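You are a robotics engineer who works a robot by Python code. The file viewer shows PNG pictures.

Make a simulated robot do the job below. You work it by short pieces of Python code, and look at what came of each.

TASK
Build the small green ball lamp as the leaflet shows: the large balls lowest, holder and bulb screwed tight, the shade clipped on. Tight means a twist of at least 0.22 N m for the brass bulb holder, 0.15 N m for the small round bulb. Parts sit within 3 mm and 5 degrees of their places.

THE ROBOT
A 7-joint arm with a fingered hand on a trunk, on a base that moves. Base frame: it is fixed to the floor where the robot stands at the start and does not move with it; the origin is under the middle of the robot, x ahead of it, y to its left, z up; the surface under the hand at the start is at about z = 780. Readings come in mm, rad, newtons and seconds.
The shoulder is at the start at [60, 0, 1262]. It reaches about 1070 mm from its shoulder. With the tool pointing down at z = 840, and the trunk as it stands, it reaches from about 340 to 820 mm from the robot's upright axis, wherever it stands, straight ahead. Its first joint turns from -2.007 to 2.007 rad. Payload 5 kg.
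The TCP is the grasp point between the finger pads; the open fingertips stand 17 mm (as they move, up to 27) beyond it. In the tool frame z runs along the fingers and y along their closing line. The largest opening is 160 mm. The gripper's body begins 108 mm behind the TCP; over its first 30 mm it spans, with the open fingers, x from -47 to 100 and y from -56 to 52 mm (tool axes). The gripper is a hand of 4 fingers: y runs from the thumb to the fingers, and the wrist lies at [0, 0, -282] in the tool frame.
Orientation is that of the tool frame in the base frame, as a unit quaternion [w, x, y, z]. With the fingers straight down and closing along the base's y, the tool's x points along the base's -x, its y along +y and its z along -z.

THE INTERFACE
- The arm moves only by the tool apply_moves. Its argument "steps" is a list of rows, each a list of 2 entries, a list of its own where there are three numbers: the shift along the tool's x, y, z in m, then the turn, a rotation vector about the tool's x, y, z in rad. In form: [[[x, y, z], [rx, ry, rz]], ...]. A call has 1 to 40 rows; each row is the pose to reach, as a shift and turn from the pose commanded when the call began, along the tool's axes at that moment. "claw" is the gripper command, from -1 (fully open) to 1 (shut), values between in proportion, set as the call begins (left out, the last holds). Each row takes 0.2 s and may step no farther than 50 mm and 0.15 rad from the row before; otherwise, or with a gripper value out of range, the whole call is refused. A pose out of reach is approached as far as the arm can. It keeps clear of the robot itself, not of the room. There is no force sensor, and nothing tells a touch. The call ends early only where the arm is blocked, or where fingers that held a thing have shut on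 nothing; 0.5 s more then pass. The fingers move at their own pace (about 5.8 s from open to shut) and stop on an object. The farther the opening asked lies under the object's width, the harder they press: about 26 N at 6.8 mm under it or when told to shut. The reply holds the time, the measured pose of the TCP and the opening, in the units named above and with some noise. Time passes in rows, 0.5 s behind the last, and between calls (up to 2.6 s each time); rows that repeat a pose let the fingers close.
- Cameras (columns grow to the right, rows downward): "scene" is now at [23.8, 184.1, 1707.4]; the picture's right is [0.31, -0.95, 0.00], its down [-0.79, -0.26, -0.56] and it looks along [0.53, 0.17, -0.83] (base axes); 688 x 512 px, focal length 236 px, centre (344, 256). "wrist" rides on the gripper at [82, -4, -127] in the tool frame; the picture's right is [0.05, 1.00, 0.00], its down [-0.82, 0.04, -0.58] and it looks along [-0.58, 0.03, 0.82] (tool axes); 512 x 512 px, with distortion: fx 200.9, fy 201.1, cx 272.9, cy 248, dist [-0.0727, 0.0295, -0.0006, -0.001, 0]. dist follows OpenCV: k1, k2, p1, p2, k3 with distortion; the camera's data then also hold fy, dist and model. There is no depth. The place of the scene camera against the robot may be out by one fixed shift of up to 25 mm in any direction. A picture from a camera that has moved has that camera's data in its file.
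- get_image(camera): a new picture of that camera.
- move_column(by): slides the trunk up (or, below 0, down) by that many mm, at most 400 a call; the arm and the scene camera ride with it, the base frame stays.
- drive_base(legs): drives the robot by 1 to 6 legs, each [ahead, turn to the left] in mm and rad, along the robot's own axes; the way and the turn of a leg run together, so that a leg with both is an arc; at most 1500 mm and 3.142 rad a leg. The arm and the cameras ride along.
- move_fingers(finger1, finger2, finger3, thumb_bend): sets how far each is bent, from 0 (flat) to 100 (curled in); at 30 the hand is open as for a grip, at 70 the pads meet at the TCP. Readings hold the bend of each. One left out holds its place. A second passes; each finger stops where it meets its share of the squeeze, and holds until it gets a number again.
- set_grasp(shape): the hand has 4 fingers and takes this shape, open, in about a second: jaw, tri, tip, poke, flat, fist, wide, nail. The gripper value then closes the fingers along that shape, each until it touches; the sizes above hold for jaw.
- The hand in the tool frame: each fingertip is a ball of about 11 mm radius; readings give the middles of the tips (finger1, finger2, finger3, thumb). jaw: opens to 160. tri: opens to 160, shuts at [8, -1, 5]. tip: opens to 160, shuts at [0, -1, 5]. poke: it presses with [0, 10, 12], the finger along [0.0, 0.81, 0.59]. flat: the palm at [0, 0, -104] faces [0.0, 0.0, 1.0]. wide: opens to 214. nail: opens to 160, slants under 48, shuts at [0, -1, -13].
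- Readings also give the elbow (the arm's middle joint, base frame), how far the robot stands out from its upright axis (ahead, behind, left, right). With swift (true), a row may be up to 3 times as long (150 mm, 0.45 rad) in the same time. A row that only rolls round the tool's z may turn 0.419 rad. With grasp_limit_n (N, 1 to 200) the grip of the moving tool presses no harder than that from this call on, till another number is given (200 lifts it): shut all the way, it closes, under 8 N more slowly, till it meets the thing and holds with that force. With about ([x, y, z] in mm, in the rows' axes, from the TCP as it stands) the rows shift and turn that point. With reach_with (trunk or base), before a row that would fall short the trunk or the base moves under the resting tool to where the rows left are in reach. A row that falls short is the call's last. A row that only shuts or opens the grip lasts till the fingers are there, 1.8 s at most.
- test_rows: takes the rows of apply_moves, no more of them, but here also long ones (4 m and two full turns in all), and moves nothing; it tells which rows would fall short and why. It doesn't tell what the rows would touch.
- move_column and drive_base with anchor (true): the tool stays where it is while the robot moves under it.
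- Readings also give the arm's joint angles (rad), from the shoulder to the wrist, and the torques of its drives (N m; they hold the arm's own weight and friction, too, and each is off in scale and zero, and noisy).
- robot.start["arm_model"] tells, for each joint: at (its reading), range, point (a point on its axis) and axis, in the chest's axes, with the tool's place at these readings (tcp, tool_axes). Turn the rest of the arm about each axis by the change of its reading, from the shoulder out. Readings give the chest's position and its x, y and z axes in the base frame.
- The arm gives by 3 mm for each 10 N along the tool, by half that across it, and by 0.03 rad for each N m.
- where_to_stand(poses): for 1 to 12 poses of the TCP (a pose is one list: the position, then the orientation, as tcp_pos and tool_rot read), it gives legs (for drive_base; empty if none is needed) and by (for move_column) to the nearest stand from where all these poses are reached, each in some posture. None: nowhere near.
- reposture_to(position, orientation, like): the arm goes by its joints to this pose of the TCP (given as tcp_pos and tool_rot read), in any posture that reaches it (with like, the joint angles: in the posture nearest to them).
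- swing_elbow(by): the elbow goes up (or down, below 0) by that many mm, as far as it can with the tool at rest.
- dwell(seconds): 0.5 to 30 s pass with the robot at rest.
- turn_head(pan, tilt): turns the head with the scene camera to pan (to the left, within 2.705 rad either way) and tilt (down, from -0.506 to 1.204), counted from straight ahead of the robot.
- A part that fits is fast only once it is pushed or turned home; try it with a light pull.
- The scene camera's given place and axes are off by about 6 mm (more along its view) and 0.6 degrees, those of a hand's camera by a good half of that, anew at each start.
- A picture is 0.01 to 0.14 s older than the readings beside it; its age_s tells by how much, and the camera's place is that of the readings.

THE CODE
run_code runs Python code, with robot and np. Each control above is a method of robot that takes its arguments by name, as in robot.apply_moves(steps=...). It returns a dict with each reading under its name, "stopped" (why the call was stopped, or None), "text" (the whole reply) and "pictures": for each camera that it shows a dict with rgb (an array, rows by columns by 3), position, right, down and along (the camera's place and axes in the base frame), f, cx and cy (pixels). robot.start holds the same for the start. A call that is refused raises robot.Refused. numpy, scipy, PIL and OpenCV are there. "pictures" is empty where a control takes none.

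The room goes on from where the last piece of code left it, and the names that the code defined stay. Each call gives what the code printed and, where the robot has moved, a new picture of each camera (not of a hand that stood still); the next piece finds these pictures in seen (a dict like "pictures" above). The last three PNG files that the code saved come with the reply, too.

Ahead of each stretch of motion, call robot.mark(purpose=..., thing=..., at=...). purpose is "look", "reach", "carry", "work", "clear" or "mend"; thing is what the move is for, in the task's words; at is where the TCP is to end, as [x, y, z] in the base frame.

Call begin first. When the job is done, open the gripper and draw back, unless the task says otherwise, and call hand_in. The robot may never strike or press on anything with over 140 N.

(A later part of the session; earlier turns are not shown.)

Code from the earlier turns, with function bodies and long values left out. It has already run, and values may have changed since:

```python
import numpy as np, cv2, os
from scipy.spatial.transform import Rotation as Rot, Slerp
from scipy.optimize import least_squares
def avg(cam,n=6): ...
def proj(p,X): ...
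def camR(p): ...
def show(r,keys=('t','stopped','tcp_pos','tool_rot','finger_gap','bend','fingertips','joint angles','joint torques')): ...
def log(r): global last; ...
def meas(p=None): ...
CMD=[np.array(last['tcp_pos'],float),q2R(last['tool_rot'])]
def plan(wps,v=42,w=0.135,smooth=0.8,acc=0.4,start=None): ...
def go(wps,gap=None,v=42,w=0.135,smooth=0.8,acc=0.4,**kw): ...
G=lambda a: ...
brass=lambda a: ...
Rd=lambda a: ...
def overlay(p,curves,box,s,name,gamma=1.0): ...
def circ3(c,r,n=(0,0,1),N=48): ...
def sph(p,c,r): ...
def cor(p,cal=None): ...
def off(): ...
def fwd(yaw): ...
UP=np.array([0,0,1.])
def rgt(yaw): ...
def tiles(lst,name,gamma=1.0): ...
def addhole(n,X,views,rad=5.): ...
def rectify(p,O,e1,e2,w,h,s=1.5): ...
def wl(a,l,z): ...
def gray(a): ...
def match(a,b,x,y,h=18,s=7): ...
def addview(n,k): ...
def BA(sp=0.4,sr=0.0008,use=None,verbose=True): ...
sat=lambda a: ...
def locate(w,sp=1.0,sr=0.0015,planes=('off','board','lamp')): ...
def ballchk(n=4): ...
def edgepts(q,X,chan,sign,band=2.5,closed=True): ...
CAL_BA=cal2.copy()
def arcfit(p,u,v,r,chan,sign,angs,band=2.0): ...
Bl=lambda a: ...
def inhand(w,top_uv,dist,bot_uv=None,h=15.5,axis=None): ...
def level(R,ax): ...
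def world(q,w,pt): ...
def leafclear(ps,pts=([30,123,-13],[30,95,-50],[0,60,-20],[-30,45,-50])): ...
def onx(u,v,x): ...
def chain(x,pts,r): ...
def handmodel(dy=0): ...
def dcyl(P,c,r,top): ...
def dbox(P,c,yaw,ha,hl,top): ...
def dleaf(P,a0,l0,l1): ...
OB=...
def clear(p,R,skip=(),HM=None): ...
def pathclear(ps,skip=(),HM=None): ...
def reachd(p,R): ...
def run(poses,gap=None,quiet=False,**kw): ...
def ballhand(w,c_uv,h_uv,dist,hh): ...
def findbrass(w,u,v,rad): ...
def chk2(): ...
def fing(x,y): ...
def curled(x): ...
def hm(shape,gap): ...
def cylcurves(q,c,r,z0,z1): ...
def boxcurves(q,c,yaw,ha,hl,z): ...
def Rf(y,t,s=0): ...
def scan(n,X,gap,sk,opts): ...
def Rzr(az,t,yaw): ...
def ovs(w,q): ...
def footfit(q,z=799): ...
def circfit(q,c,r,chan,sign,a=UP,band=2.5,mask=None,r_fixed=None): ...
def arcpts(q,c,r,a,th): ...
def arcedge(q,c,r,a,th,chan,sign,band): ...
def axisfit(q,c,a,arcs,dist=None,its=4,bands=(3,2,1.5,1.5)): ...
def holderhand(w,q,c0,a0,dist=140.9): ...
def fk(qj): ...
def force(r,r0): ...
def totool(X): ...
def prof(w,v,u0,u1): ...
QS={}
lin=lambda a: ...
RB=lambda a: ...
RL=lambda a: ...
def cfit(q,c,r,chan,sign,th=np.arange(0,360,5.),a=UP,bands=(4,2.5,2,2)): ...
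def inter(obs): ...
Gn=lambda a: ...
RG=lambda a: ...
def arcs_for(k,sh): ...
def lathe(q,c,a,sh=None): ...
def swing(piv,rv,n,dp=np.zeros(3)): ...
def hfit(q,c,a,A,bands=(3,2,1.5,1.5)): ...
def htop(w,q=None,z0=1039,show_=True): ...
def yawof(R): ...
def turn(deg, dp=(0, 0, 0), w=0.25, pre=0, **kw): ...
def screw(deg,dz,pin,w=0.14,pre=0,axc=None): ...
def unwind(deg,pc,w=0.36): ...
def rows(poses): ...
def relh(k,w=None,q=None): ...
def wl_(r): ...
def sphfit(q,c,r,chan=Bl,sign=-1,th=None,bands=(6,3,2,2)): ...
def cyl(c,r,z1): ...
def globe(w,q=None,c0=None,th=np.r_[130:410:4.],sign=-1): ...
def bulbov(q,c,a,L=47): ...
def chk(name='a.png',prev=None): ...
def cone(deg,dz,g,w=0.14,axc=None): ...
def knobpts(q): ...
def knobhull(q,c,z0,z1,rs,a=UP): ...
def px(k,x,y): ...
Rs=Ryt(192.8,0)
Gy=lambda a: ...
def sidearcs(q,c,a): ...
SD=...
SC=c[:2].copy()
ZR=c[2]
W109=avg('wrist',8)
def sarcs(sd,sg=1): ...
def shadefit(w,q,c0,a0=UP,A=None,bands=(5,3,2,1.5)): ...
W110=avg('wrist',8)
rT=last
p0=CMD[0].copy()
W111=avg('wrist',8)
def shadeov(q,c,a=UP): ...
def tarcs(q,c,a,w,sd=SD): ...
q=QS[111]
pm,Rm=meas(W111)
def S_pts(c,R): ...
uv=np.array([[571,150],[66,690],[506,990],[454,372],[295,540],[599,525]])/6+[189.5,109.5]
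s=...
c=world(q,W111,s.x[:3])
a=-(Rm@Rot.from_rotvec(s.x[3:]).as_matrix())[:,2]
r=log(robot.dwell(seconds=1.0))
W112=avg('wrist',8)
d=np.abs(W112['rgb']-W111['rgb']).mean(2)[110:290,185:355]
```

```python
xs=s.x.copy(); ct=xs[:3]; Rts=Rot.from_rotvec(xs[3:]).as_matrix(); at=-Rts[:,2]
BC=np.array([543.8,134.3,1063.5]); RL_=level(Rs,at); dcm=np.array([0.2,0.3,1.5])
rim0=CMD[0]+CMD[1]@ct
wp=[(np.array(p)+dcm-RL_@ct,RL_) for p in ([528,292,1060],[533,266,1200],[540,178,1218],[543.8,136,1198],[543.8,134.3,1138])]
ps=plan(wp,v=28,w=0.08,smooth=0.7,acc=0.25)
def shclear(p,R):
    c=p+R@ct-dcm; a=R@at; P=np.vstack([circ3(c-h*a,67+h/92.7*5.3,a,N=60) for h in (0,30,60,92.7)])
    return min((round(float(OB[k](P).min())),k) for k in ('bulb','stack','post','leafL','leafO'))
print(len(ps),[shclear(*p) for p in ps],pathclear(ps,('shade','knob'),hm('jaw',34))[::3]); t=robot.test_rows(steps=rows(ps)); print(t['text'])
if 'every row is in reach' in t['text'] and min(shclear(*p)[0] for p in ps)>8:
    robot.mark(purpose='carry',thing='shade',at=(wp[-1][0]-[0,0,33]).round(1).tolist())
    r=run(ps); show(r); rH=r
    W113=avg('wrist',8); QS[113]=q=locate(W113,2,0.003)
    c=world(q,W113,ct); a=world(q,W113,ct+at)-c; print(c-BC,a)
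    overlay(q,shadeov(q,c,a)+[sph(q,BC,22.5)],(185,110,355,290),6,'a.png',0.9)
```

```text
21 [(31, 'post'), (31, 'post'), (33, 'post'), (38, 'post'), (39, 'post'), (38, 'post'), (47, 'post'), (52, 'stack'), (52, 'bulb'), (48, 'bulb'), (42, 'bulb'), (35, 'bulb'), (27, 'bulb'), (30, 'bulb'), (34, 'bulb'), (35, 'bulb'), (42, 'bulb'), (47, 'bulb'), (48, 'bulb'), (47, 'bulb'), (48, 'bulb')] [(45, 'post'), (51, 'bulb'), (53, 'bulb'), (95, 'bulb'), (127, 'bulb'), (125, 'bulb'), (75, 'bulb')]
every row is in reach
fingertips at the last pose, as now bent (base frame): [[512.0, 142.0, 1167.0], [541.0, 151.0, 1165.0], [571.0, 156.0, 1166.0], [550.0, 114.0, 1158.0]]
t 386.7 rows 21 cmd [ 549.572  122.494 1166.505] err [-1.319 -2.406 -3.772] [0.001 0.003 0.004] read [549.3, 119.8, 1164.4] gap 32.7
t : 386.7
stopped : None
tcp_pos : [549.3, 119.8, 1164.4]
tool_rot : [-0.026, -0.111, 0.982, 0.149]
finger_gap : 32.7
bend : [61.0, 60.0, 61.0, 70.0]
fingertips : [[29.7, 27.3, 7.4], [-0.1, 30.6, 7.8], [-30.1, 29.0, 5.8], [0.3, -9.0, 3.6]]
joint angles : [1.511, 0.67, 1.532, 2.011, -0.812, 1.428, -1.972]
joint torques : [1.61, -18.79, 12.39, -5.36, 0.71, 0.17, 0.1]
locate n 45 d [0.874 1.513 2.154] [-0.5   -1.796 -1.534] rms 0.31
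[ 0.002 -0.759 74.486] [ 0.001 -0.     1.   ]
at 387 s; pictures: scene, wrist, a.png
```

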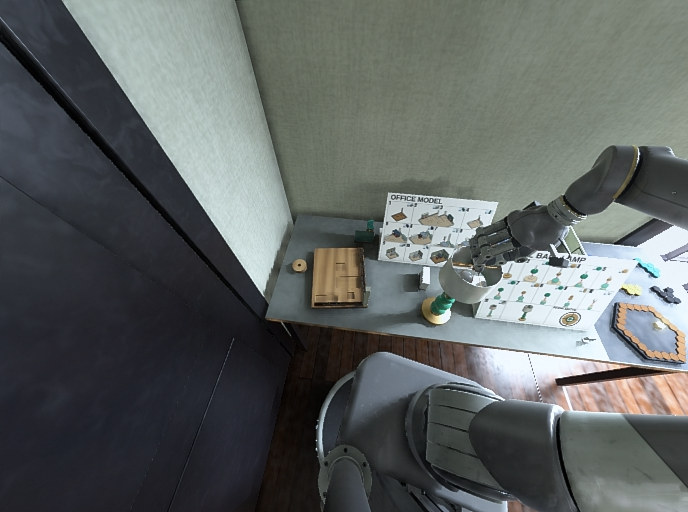

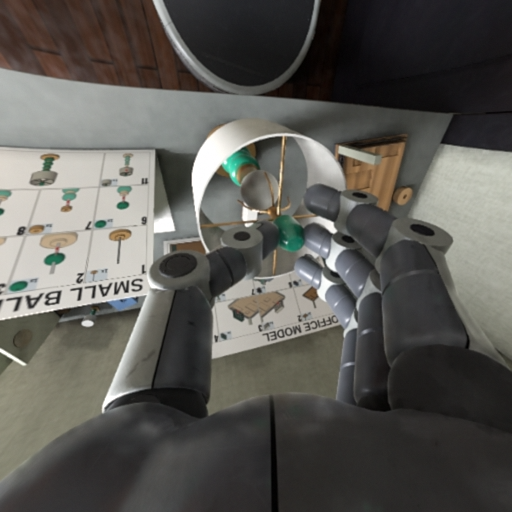

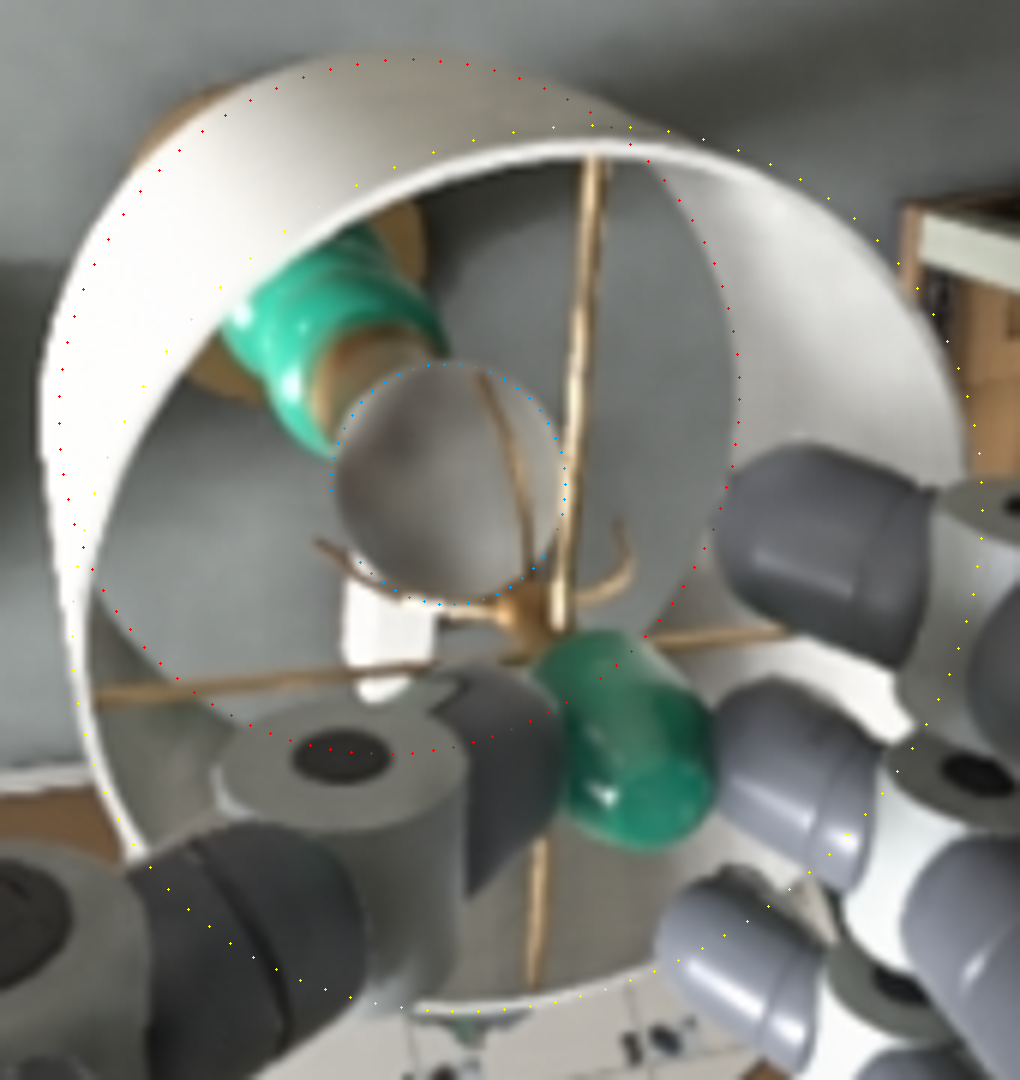

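```python
A3=[(0,SD['rti'],np.r_[-30:44:3.],Rd,1),(0,SD['rt'],np.r_[52:70:3.],Gy,-1),(0,SD['rt'],-np.r_[48:92:3.],Gy,-1),(0,SD['rti'],np.r_[132:166:3.],Gy,1),
    (SD['h'],SD['rb'],np.r_[-8:52:3.],Bl,-1),(SD['h'],SD['rbi'],-np.r_[84:140:3.],Gy,1)]
def state(w,q,ct,at,nm='a.png',thb=np.r_[130:185:3.,275:335:3.,20:40:3.]):
    c0=world(q,w,ct); a0=world(q,w,ct+at)-c0
    c,a,ct,at=shadefit(w,q,c0,a0,A3,(3,2,1.5,1.5))
    d,al_,sd=sphfit(q,BC,22.5,chan=lambda x:x[...,0]-0.5*x[...,1],sign=0,th=thb,bands=(2,1.5,1.5)); b=q['position']+d*(BC[2]-q['position'][2])/d[2]
    print('bulb',b.round(2),'r',(np.linalg.norm(b-q['position'])*np.sin(al_)).round(2),round(sd,2),'clip centre - bulb',(c-41.5*a-b).round(2),'tilt',np.degrees(np.arccos(a[2])).round(2))
    overlay(q,shadeov(q,c,a)+[sph(q,b,22.5)],(185,110,355,290),6,nm,0.9); return c,a,ct,at,b
c,a,ct,at,b=state(W113,QS[113],ct,at)
# the hub's lower end and the prong's arc, from the earlier side views
print(inter([px(49,503,556),px(70,400,560)]))
for xy in ((545,525),(580,515),(620,515),(650,528),(680,570),(710,603)):
    o,d=px(49,*xy); n=np.array([-np.sin(0.223),np.cos(0.223),0]); X=o+d*((np.r_[523.6,304.5,0]-o)@n)/(d@n); print(np.hypot(*(X[:2]-[523.6,304.5])).round(1),X[2].round(1))
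for xy in ((480,570),(450,590),(425,630),(413,680),(420,740),(431,792)):
    o,d=px(49,*xy); X=o+d*((np.r_[523.6,304.5,0]-o)@n)/(d@n); print(np.hypot(*(X[:2]-[523.6,304.5])).round(1),X[2].round(1))
```

```text
rim [ 545.25  133.53 1137.32] axis [0.018 0.009 1.   ] sd 0.22 tool [ 0.87  3.98 30.2 ] [-0.002  0.3   -0.954]
bulb [ 543.56  135.38 1063.5 ] r 22.57 0.34 clip centre - bulb [ 0.97 -2.21 32.33] tilt 1.12
(array([522.401, 306.251, 854.683]), [np.float64(0.69), np.float64(0.69)])
5.7 858.2
11.3 856.2
17.2 852.1
21.2 846.8
23.9 836.1
27.3 826.2
5.8 857.9
11.0 857.9
16.9 854.4
22.0 848.0
25.6 837.5
28.4 827.0
at 387 s; pictures: a.png
```

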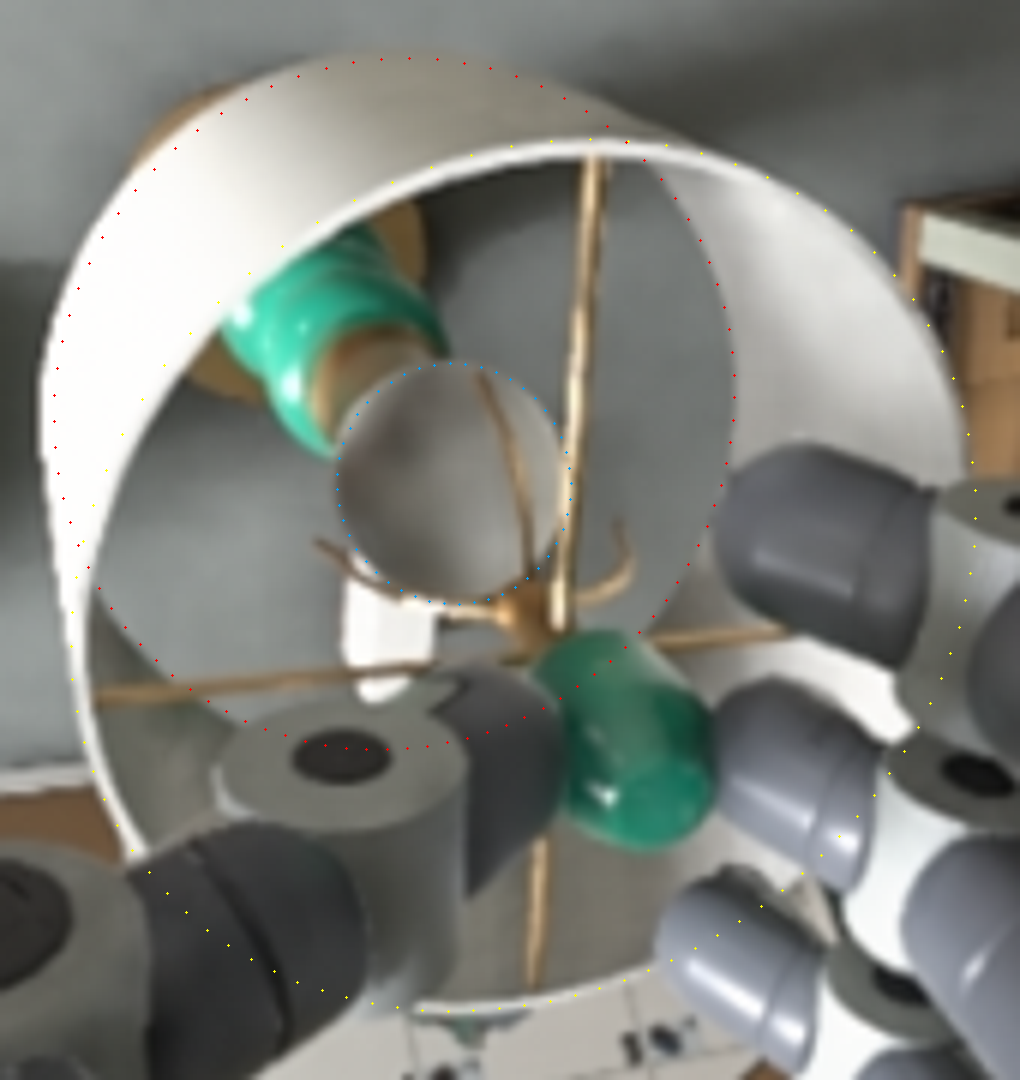

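```python
cc=ct-41.5*at
rv=np.cross(a,UP)*0.8; R1=Rot.from_rotvec(rv).as_matrix()@CMD[1]
p1=CMD[0]+CMD[1]@cc+np.array([-0.8,1.9,-23])-R1@cc
r=go([(p1,R1)],v=6); show(r,('fingertips','joint angles','joint torques')); print('F',force(r,rH))
W114=avg('wrist',8); QS[114]=locate(W114,2,0.003); c,a,ct,at,b=state(W114,QS[114],ct,at,thb=np.r_[190:270:3.,295:330:3.])
```

```text
t 388.1 rows 6 cmd [ 547.805  123.904 1143.481] err [-0.784 -3.272 -3.062] [-0.001  0.     0.003] read [548.4, 122.1, 1141.0] gap 32.7
fingertips : [[29.7, 27.3, 7.4], [-0.1, 30.6, 7.8], [-30.1, 29.0, 5.8], [0.3, -9.0, 3.6]]
joint angles : [1.504, 0.693, 1.504, 2.054, -0.817, 1.347, -1.937]
joint torques : [1.79, -19.96, 12.63, -5.04, 0.68, 0.16, 0.08]
F [ 0.186 -0.214  0.354  0.044  0.027 -0.019]
locate n 49 d [1.636 2.065 1.285] [-0.003 -0.236  0.384] rms 0.31
rim [ 544.82  134.96 1114.07] axis [0.004 0.003 1.   ] sd 0.27 tool [ 0.94  3.97 30.21] [-0.003  0.299 -0.954]
bulb [ 543.26  134.94 1063.5 ] r 22.32 0.43 clip centre - bulb [ 1.41 -0.09  9.07] tilt 0.26
at 388 s; pictures: scene, wrist, a.png
```

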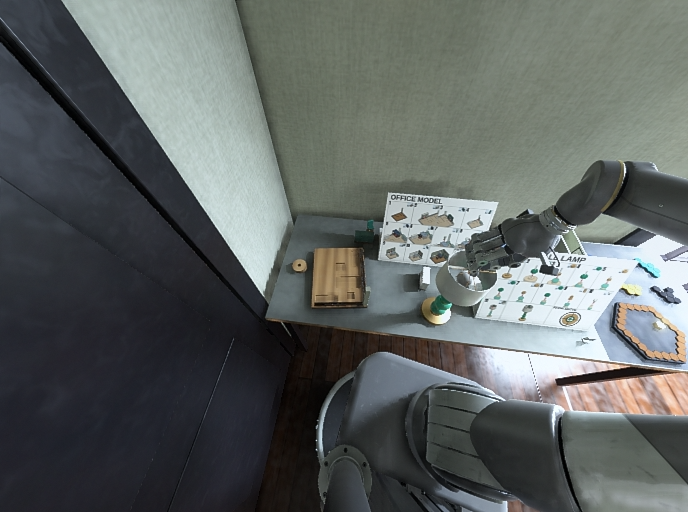

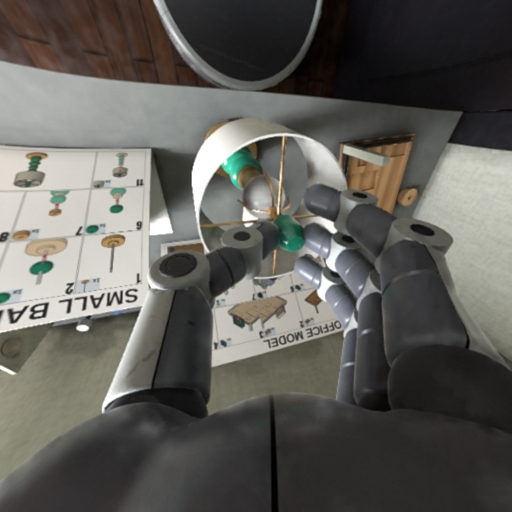

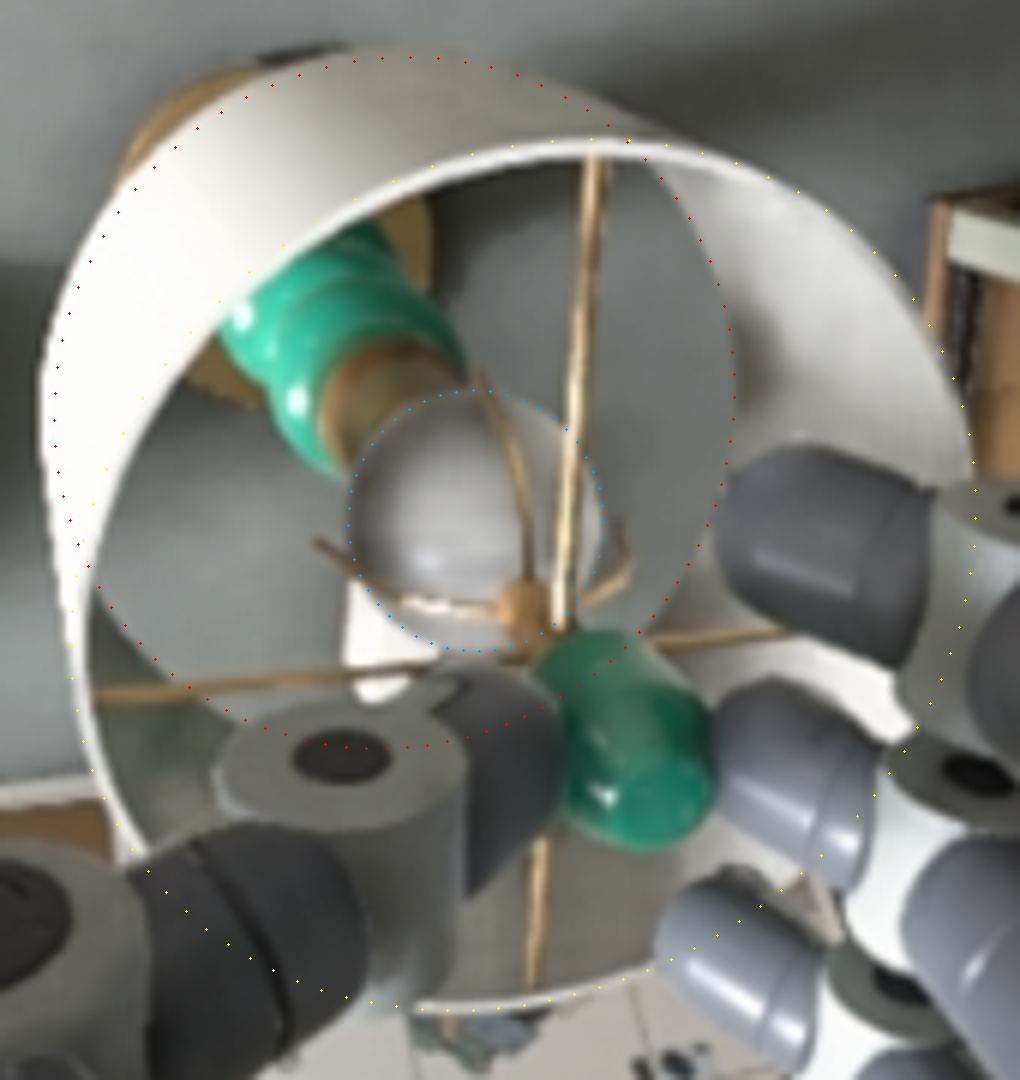

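```python
rH=last
p1=CMD[0]+[-1.3,0,-9]
robot.mark(purpose='work',thing='shade',at=(p1-[0,0,3]).round(1).tolist())
r=go([(p1,CMD[1])],v=2.5); show(r,('fingertips','joint torques')); print('F',force(r,rH))
W115=avg('wrist',8); QS[115]=locate(W115,2,0.003); c,a,ct,at,b=state(W115,QS[115],ct,at,thb=np.r_[190:260:3.,295:330:3.])
```

```text
t 389.4 rows 6 cmd [ 546.505  123.904 1134.481] err [-1.663 -2.82  -2.267] [ 0.002 -0.     0.002] read [545.5, 121.5, 1132.8] gap 32.8
fingertips : [[29.7, 27.3, 7.4], [-0.2, 30.9, 8.3], [-30.1, 29.0, 5.8], [-0.3, -8.3, 2.7]]
joint torques : [1.06, -19.27, 11.7, -4.35, 0.71, 0.78, 0.08]
F [ 2.213  0.396 -0.101 -0.014 -0.066 -0.017]
locate n 50 d [1.261 1.867 1.533] [-3.115 -1.546  0.497] rms 0.34
rim [ 542.79  135.01 1106.04] axis [-0.007  0.005  1.   ] sd 0.28 tool [ 0.59  4.06 30.2 ] [ 0.005  0.304 -0.953]
bulb [ 540.68  133.1  1063.5 ] r 20.58 0.36 clip centre - bulb [2.4  1.68 1.04] tilt 0.51
at 389 s; pictures: scene, wrist, a.png
```

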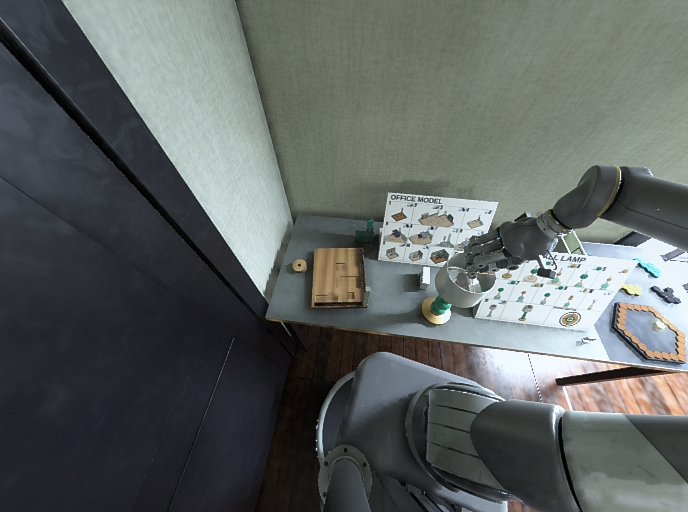

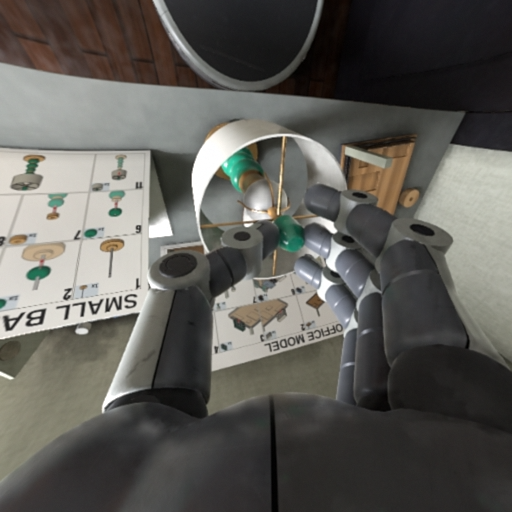

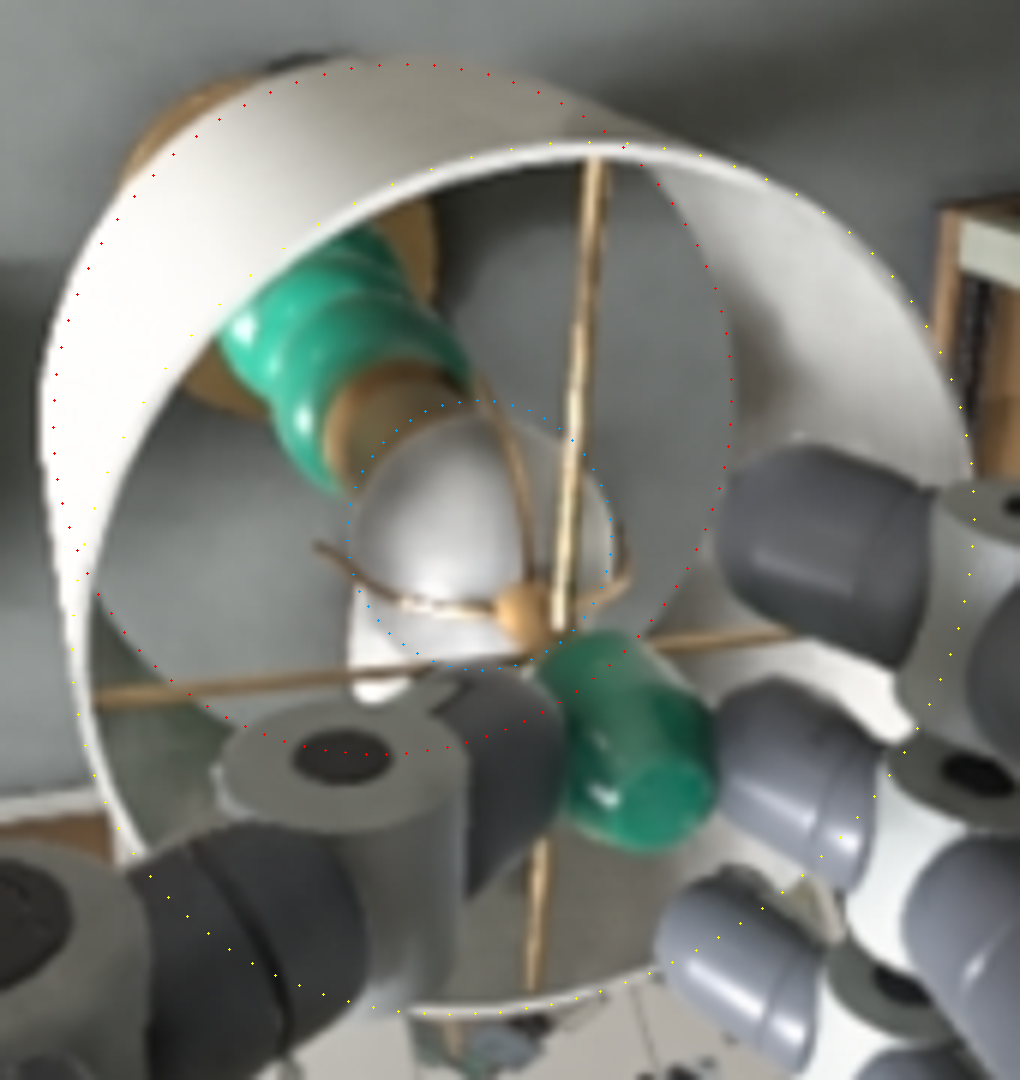

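```python
def state(w,q,ct,at,nm='a.png'):
    c0=world(q,w,ct); a0=world(q,w,ct+at)-c0
    c,a,ct,at=shadefit(w,q,c0,a0,A3,(4,2,1.5,1.5))
    print('clip centre',(c-41.5*a).round(2),'tilt',np.degrees(np.arccos(a[2])).round(2))
    overlay(q,shadeov(q,c,a)+[sph(q,np.array([543.5,135,1063.5]),22.5)],(185,110,355,290),6,nm,0.9); return c,a,ct,at
p1=CMD[0]+[0.5,0,-4]
r=go([(p1,CMD[1])],v=1.5); show(r,('fingertips','joint torques')); print('F',force(r,rH))
W116=avg('wrist',8); QS[116]=locate(W116,2,0.003); c,a,ct,at=state(W116,QS[116],ct,at)
```

```text
t 390.5 rows 5 cmd [ 547.005  123.904 1130.481] err [-1.634 -3.266  1.704] [0.006 0.001 0.001] read [546.2, 121.5, 1130.9] gap 32.4
fingertips : [[29.7, 27.3, 7.4], [-0.2, 30.9, 8.3], [-30.1, 29.0, 5.8], [-0.3, -8.3, 2.7]]
joint torques : [-0.42, -18.06, 10.16, -2.85, 0.38, 0.24, -0.03]
F [ 0.408 -1.174  7.488 -0.028 -0.106 -0.141]
locate n 50 d [1.842 1.594 0.089] [-2.67  -1.488 -0.023] rms 0.33
rim [ 543.59  134.59 1105.56] axis [0.002 0.003 1.   ] sd 0.29 tool [ 0.87  4.56 29.39] [-0.004  0.304 -0.953]
clip centre [ 543.49  134.47 1064.06] tilt 0.21
at 391 s; pictures: scene, wrist, a.png
```

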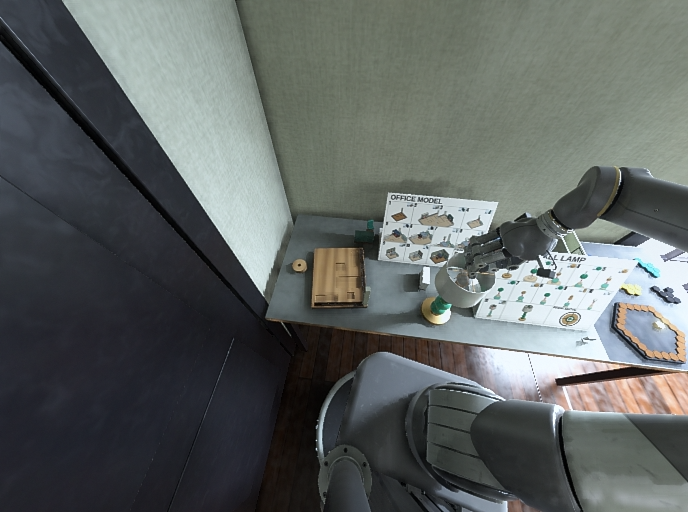

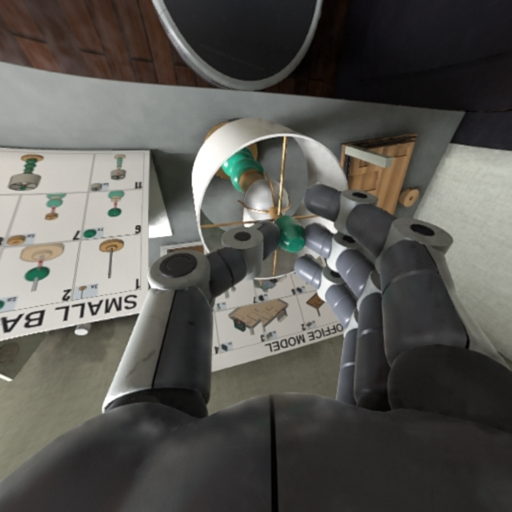

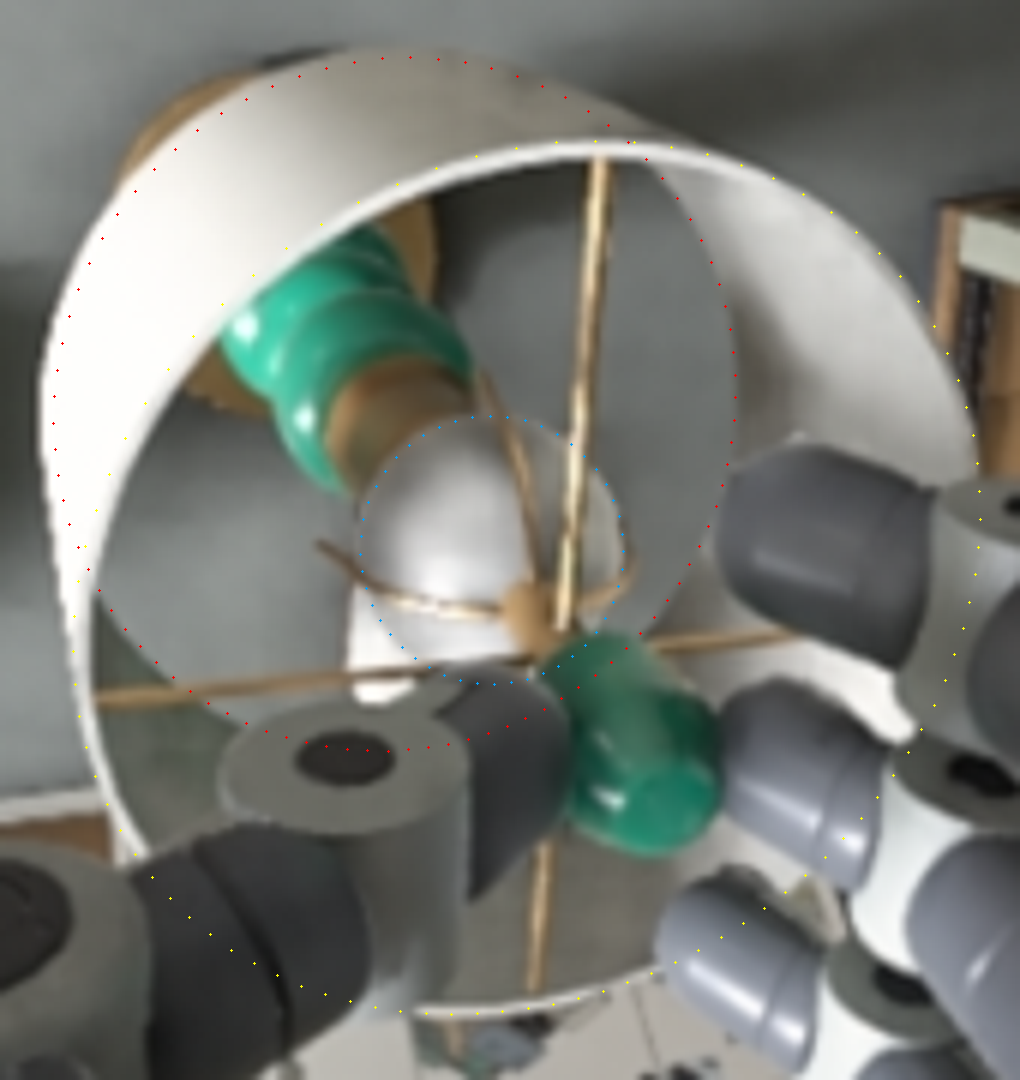

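```python
p1=CMD[0]+[0.2,-0.5,-4]
r=go([(p1,CMD[1])],v=1.5); show(r,('fingertips','joint torques')); print('F',force(r,rH))
W117=avg('wrist',8); QS[117]=locate(W117,2,0.003); c,a,ct,at=state(W117,QS[117],ct,at)
tiles([(w,268,198,34,7) for w in (W115,W116,W117)],'b.png',0.9)
```

```text
t 391.7 rows 5 cmd [ 547.205  123.404 1126.481] err [-1.155 -3.437  3.932] [ 0.009 -0.002  0.002] read [546.9, 120.0, 1130.9] gap 31.5
fingertips : [[29.7, 27.3, 7.4], [1.1, 31.9, 7.7], [-30.1, 29.0, 5.8], [0.0, -7.2, 1.2]]
joint torques : [-0.65, -17.02, 8.99, -1.04, 0.25, 0.18, -0.01]
F [ 0.603 -2.325 13.328 -0.049 -0.099 -0.116]
locate n 50 d [1.471 1.718 0.722] [-1.564 -0.089 -0.251] rms 0.34
rim [ 543.63  134.64 1105.75] axis [ 0.008 -0.001  1.   ] sd 0.36 tool [ 0.92  5.34 28.27] [-0.011  0.302 -0.953]
clip centre [ 543.28  134.69 1064.25] tilt 0.49
at 392 s; pictures: scene, wrist, a.png, b.png
```

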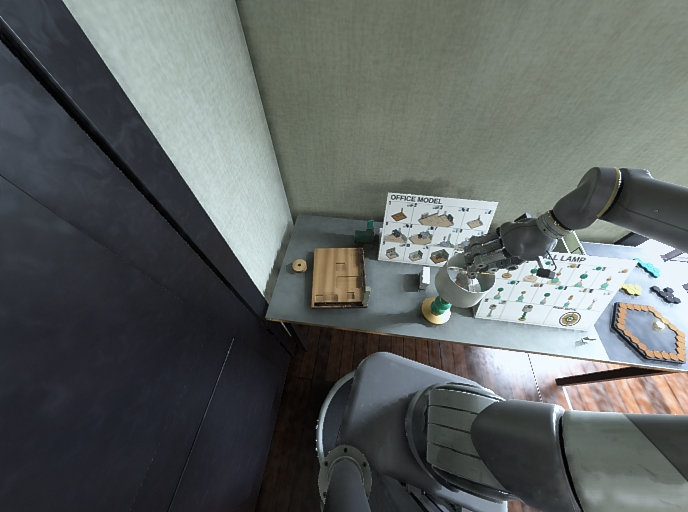

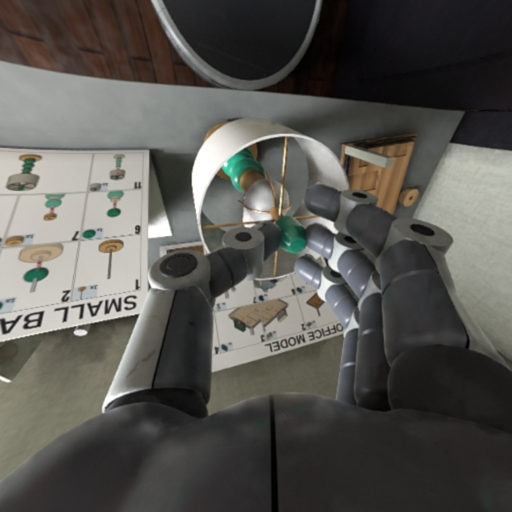

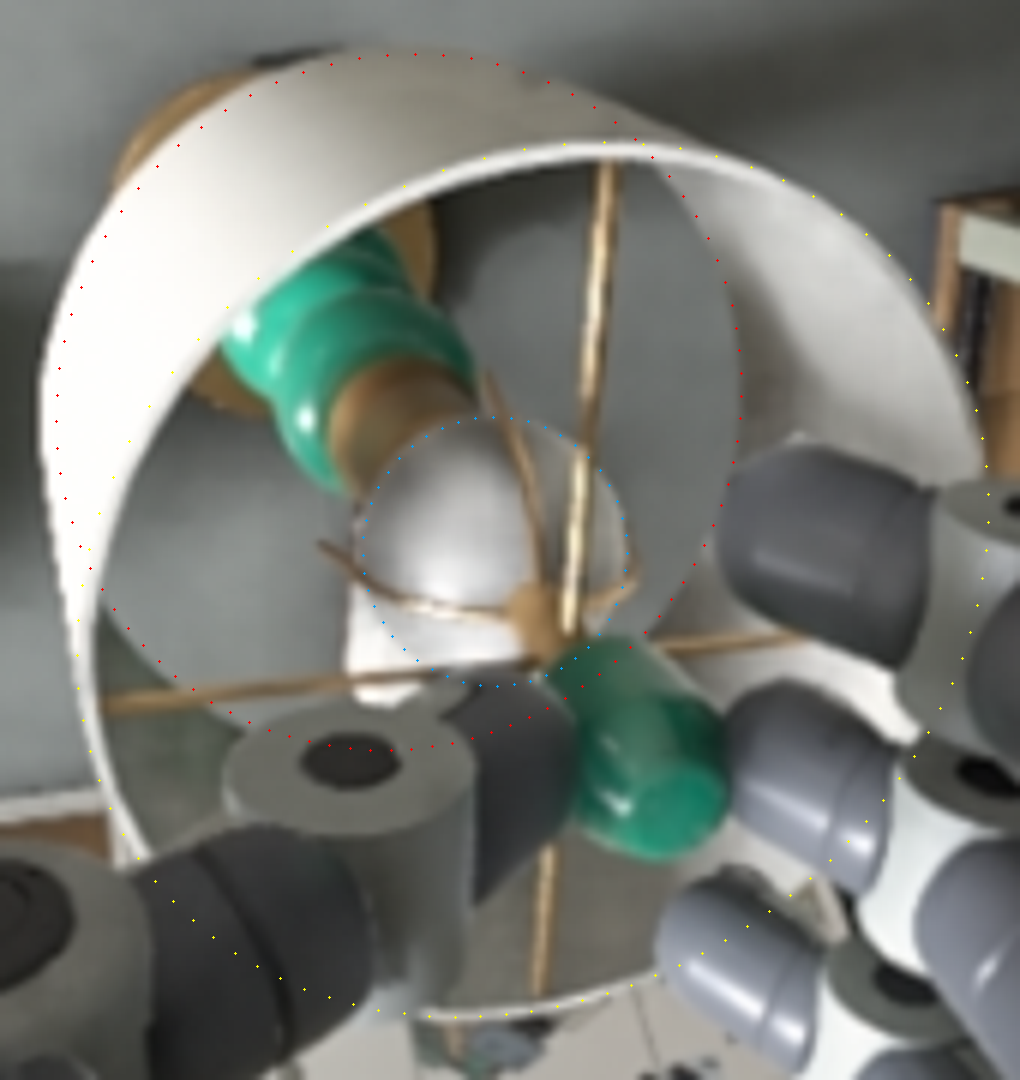

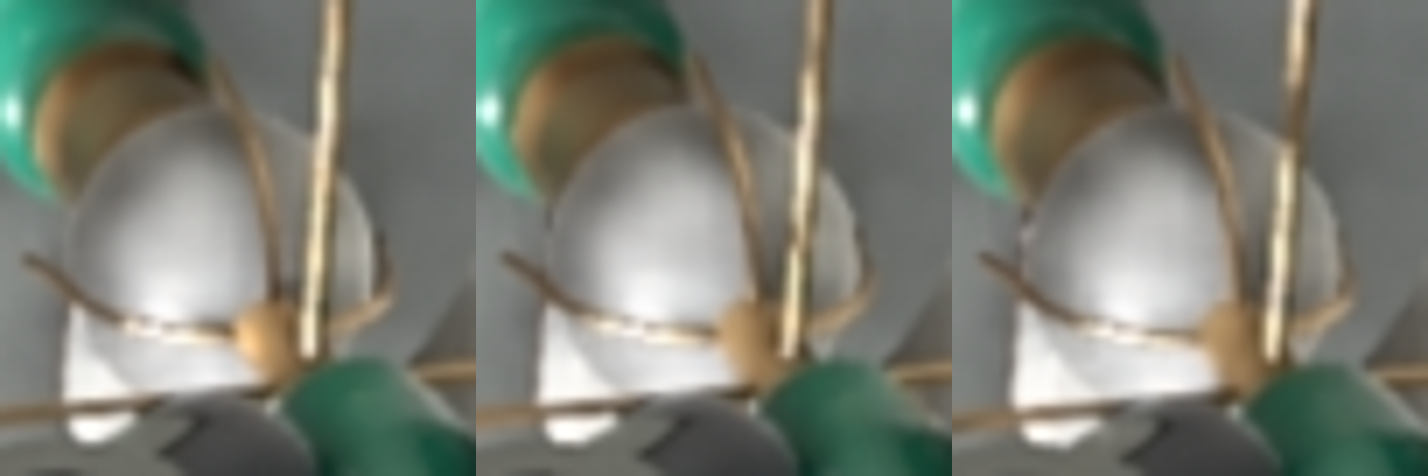

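```python
p1=np.array([547.1,123.8,1136.8])
robot.mark(purpose='work',thing='shade',at=p1.tolist())
r=go([(p1,CMD[1])],v=2.2); show(r,('fingertips','joint torques')); print('F',force(r,rH))
W118=avg('wrist',8); QS[118]=locate(W118,2,0.003); c,a,ct,at=state(W118,QS[118],np.array([0.9,4,30.2]),at)
tiles([(w,268,198,34,7) for w in (W114,W117,W118)],'b.png',0.9)
```

```text
t 393.4 rows 7 cmd [ 547.1  123.8 1136.8] err [-0.566 -2.875 -3.746] [-0.002  0.     0.003] read [546.3, 121.5, 1132.4] gap 32.5
fingertips : [[29.7, 27.3, 7.4], [-0.1, 30.6, 7.6], [-30.1, 29.0, 5.8], [0.8, -8.3, 3.4]]
joint torques : [0.35, -20.72, 14.98, -4.91, 1.84, 0.78, 0.1]
F [ 1.543 -3.374 -5.189  0.058 -0.001  0.011]
locate n 51 d [0.472 1.7   0.237] [-0.602 -0.397 -0.92 ] rms 0.33
rim [ 543.42  134.99 1105.31] axis [-0.002  0.007  1.   ] sd 0.31 tool [ 0.74  4.14 30.58] [ 0.002  0.303 -0.953]
clip centre [ 543.51  134.71 1063.81] tilt 0.41
at 393 s; pictures: scene, wrist, a.png, b.png
```

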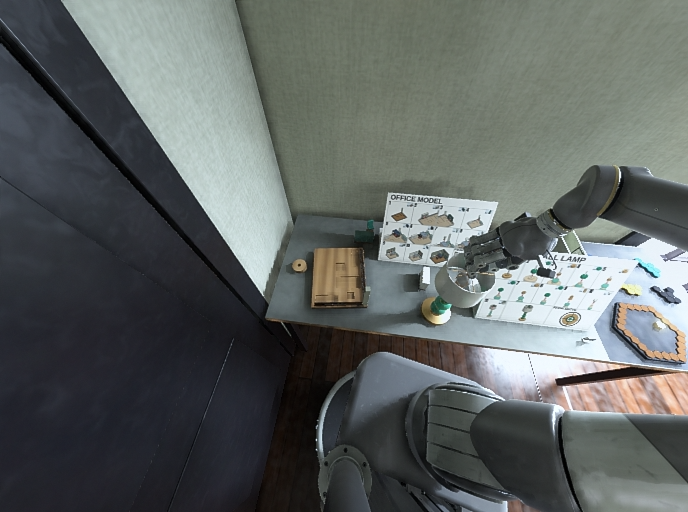

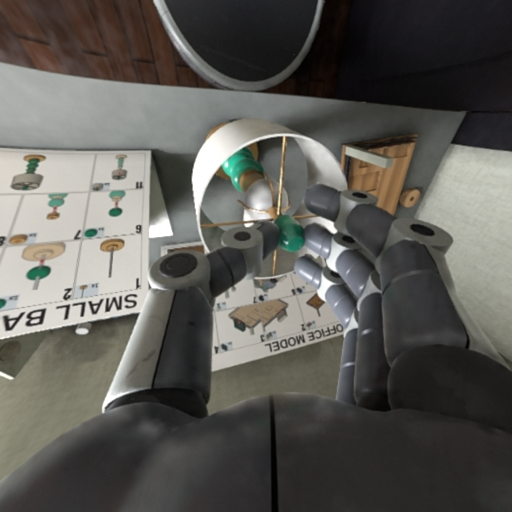

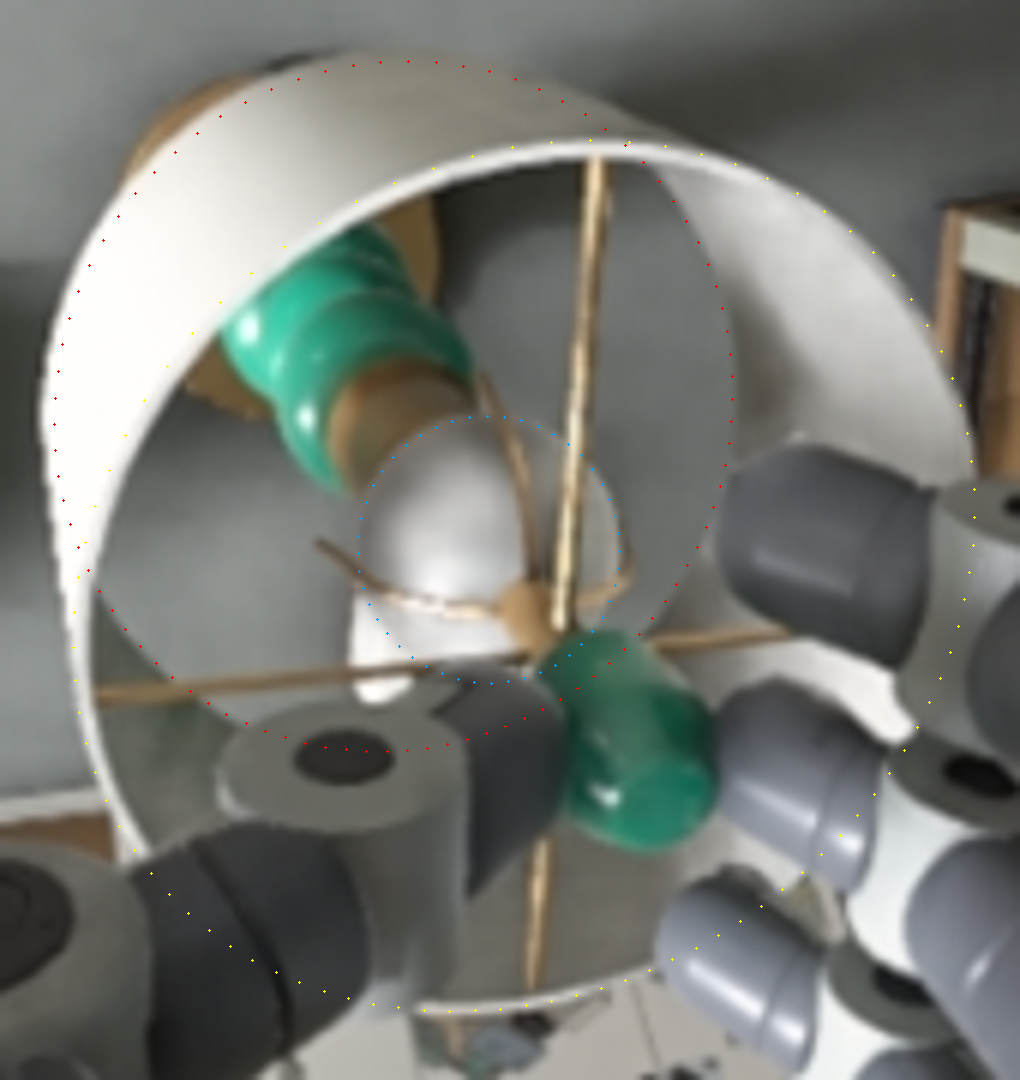

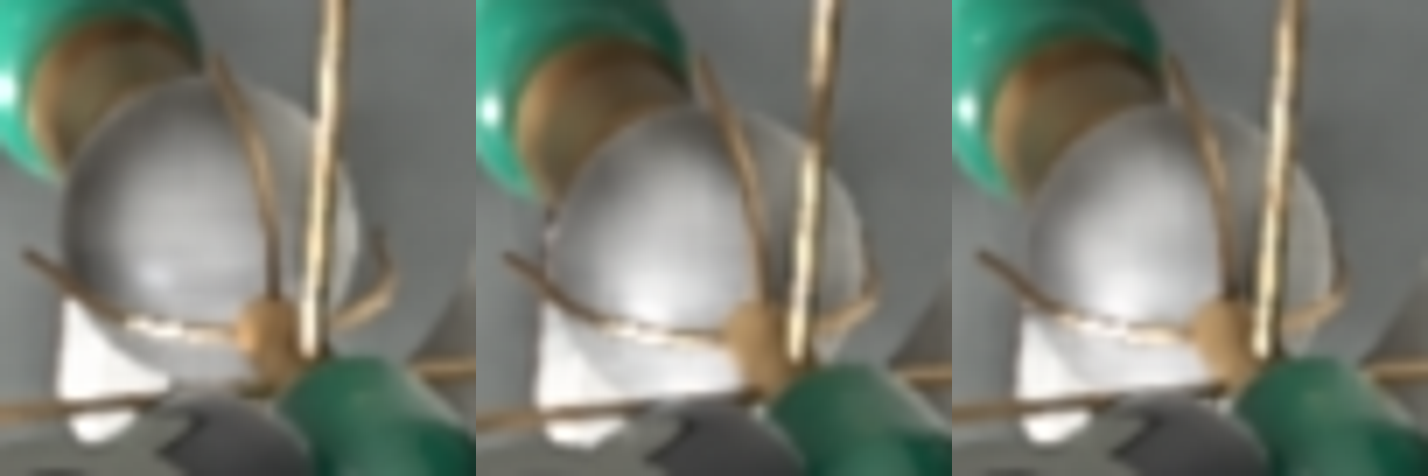

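```python
rP=last; p1=CMD[0]+[0,-0.5,2.5]
r=go([(p1,CMD[1])],v=1.2); show(r,('fingertips','joint torques')); print('F',force(r,rH),force(r,rP))
W119=avg('wrist',8); QS[119]=locate(W119,2,0.003); c,a,ct,at=state(W119,QS[119],ct,at); print('tcp',world(QS[118],W118,np.zeros(3)),world(QS[119],W119,np.zeros(3)))
tiles([(w,268,198,34,7) for w in (W117,W118,W119)],'b.png',0.9)
```

```text
t 394.4 rows 4 cmd [ 547.1  123.3 1139.3] err [-1.378 -2.623 -2.148] [0.002 0.002 0.003] read [544.7, 121.5, 1136.7] gap 32.2
fingertips : [[29.7, 27.3, 7.4], [-0.1, 30.6, 7.6], [-30.1, 29.0, 5.8], [0.8, -8.3, 3.4]]
joint torques : [0.97, -20.42, 12.05, -5.27, 0.64, 0.29, 0.01]
F [ 0.284  0.45  -0.699 -0.004 -0.055 -0.086] [-1.239  3.842  4.388 -0.063 -0.054 -0.097]
locate n 50 d [1.285 2.7   1.242] [-2.58 -1.81 -0.18] rms 0.33
rim [ 543.45  135.47 1111.07] axis [0.    0.018 1.   ] sd 0.3 tool [ 0.84  4.22 29.92] [-0.003  0.314 -0.949]
clip centre [ 543.44  134.73 1069.57] tilt 1.02
tcp [ 547.101  122.495 1133.28 ] [ 547.232  123.059 1138.366]
at 394 s; pictures: scene, wrist, a.png, b.png
```

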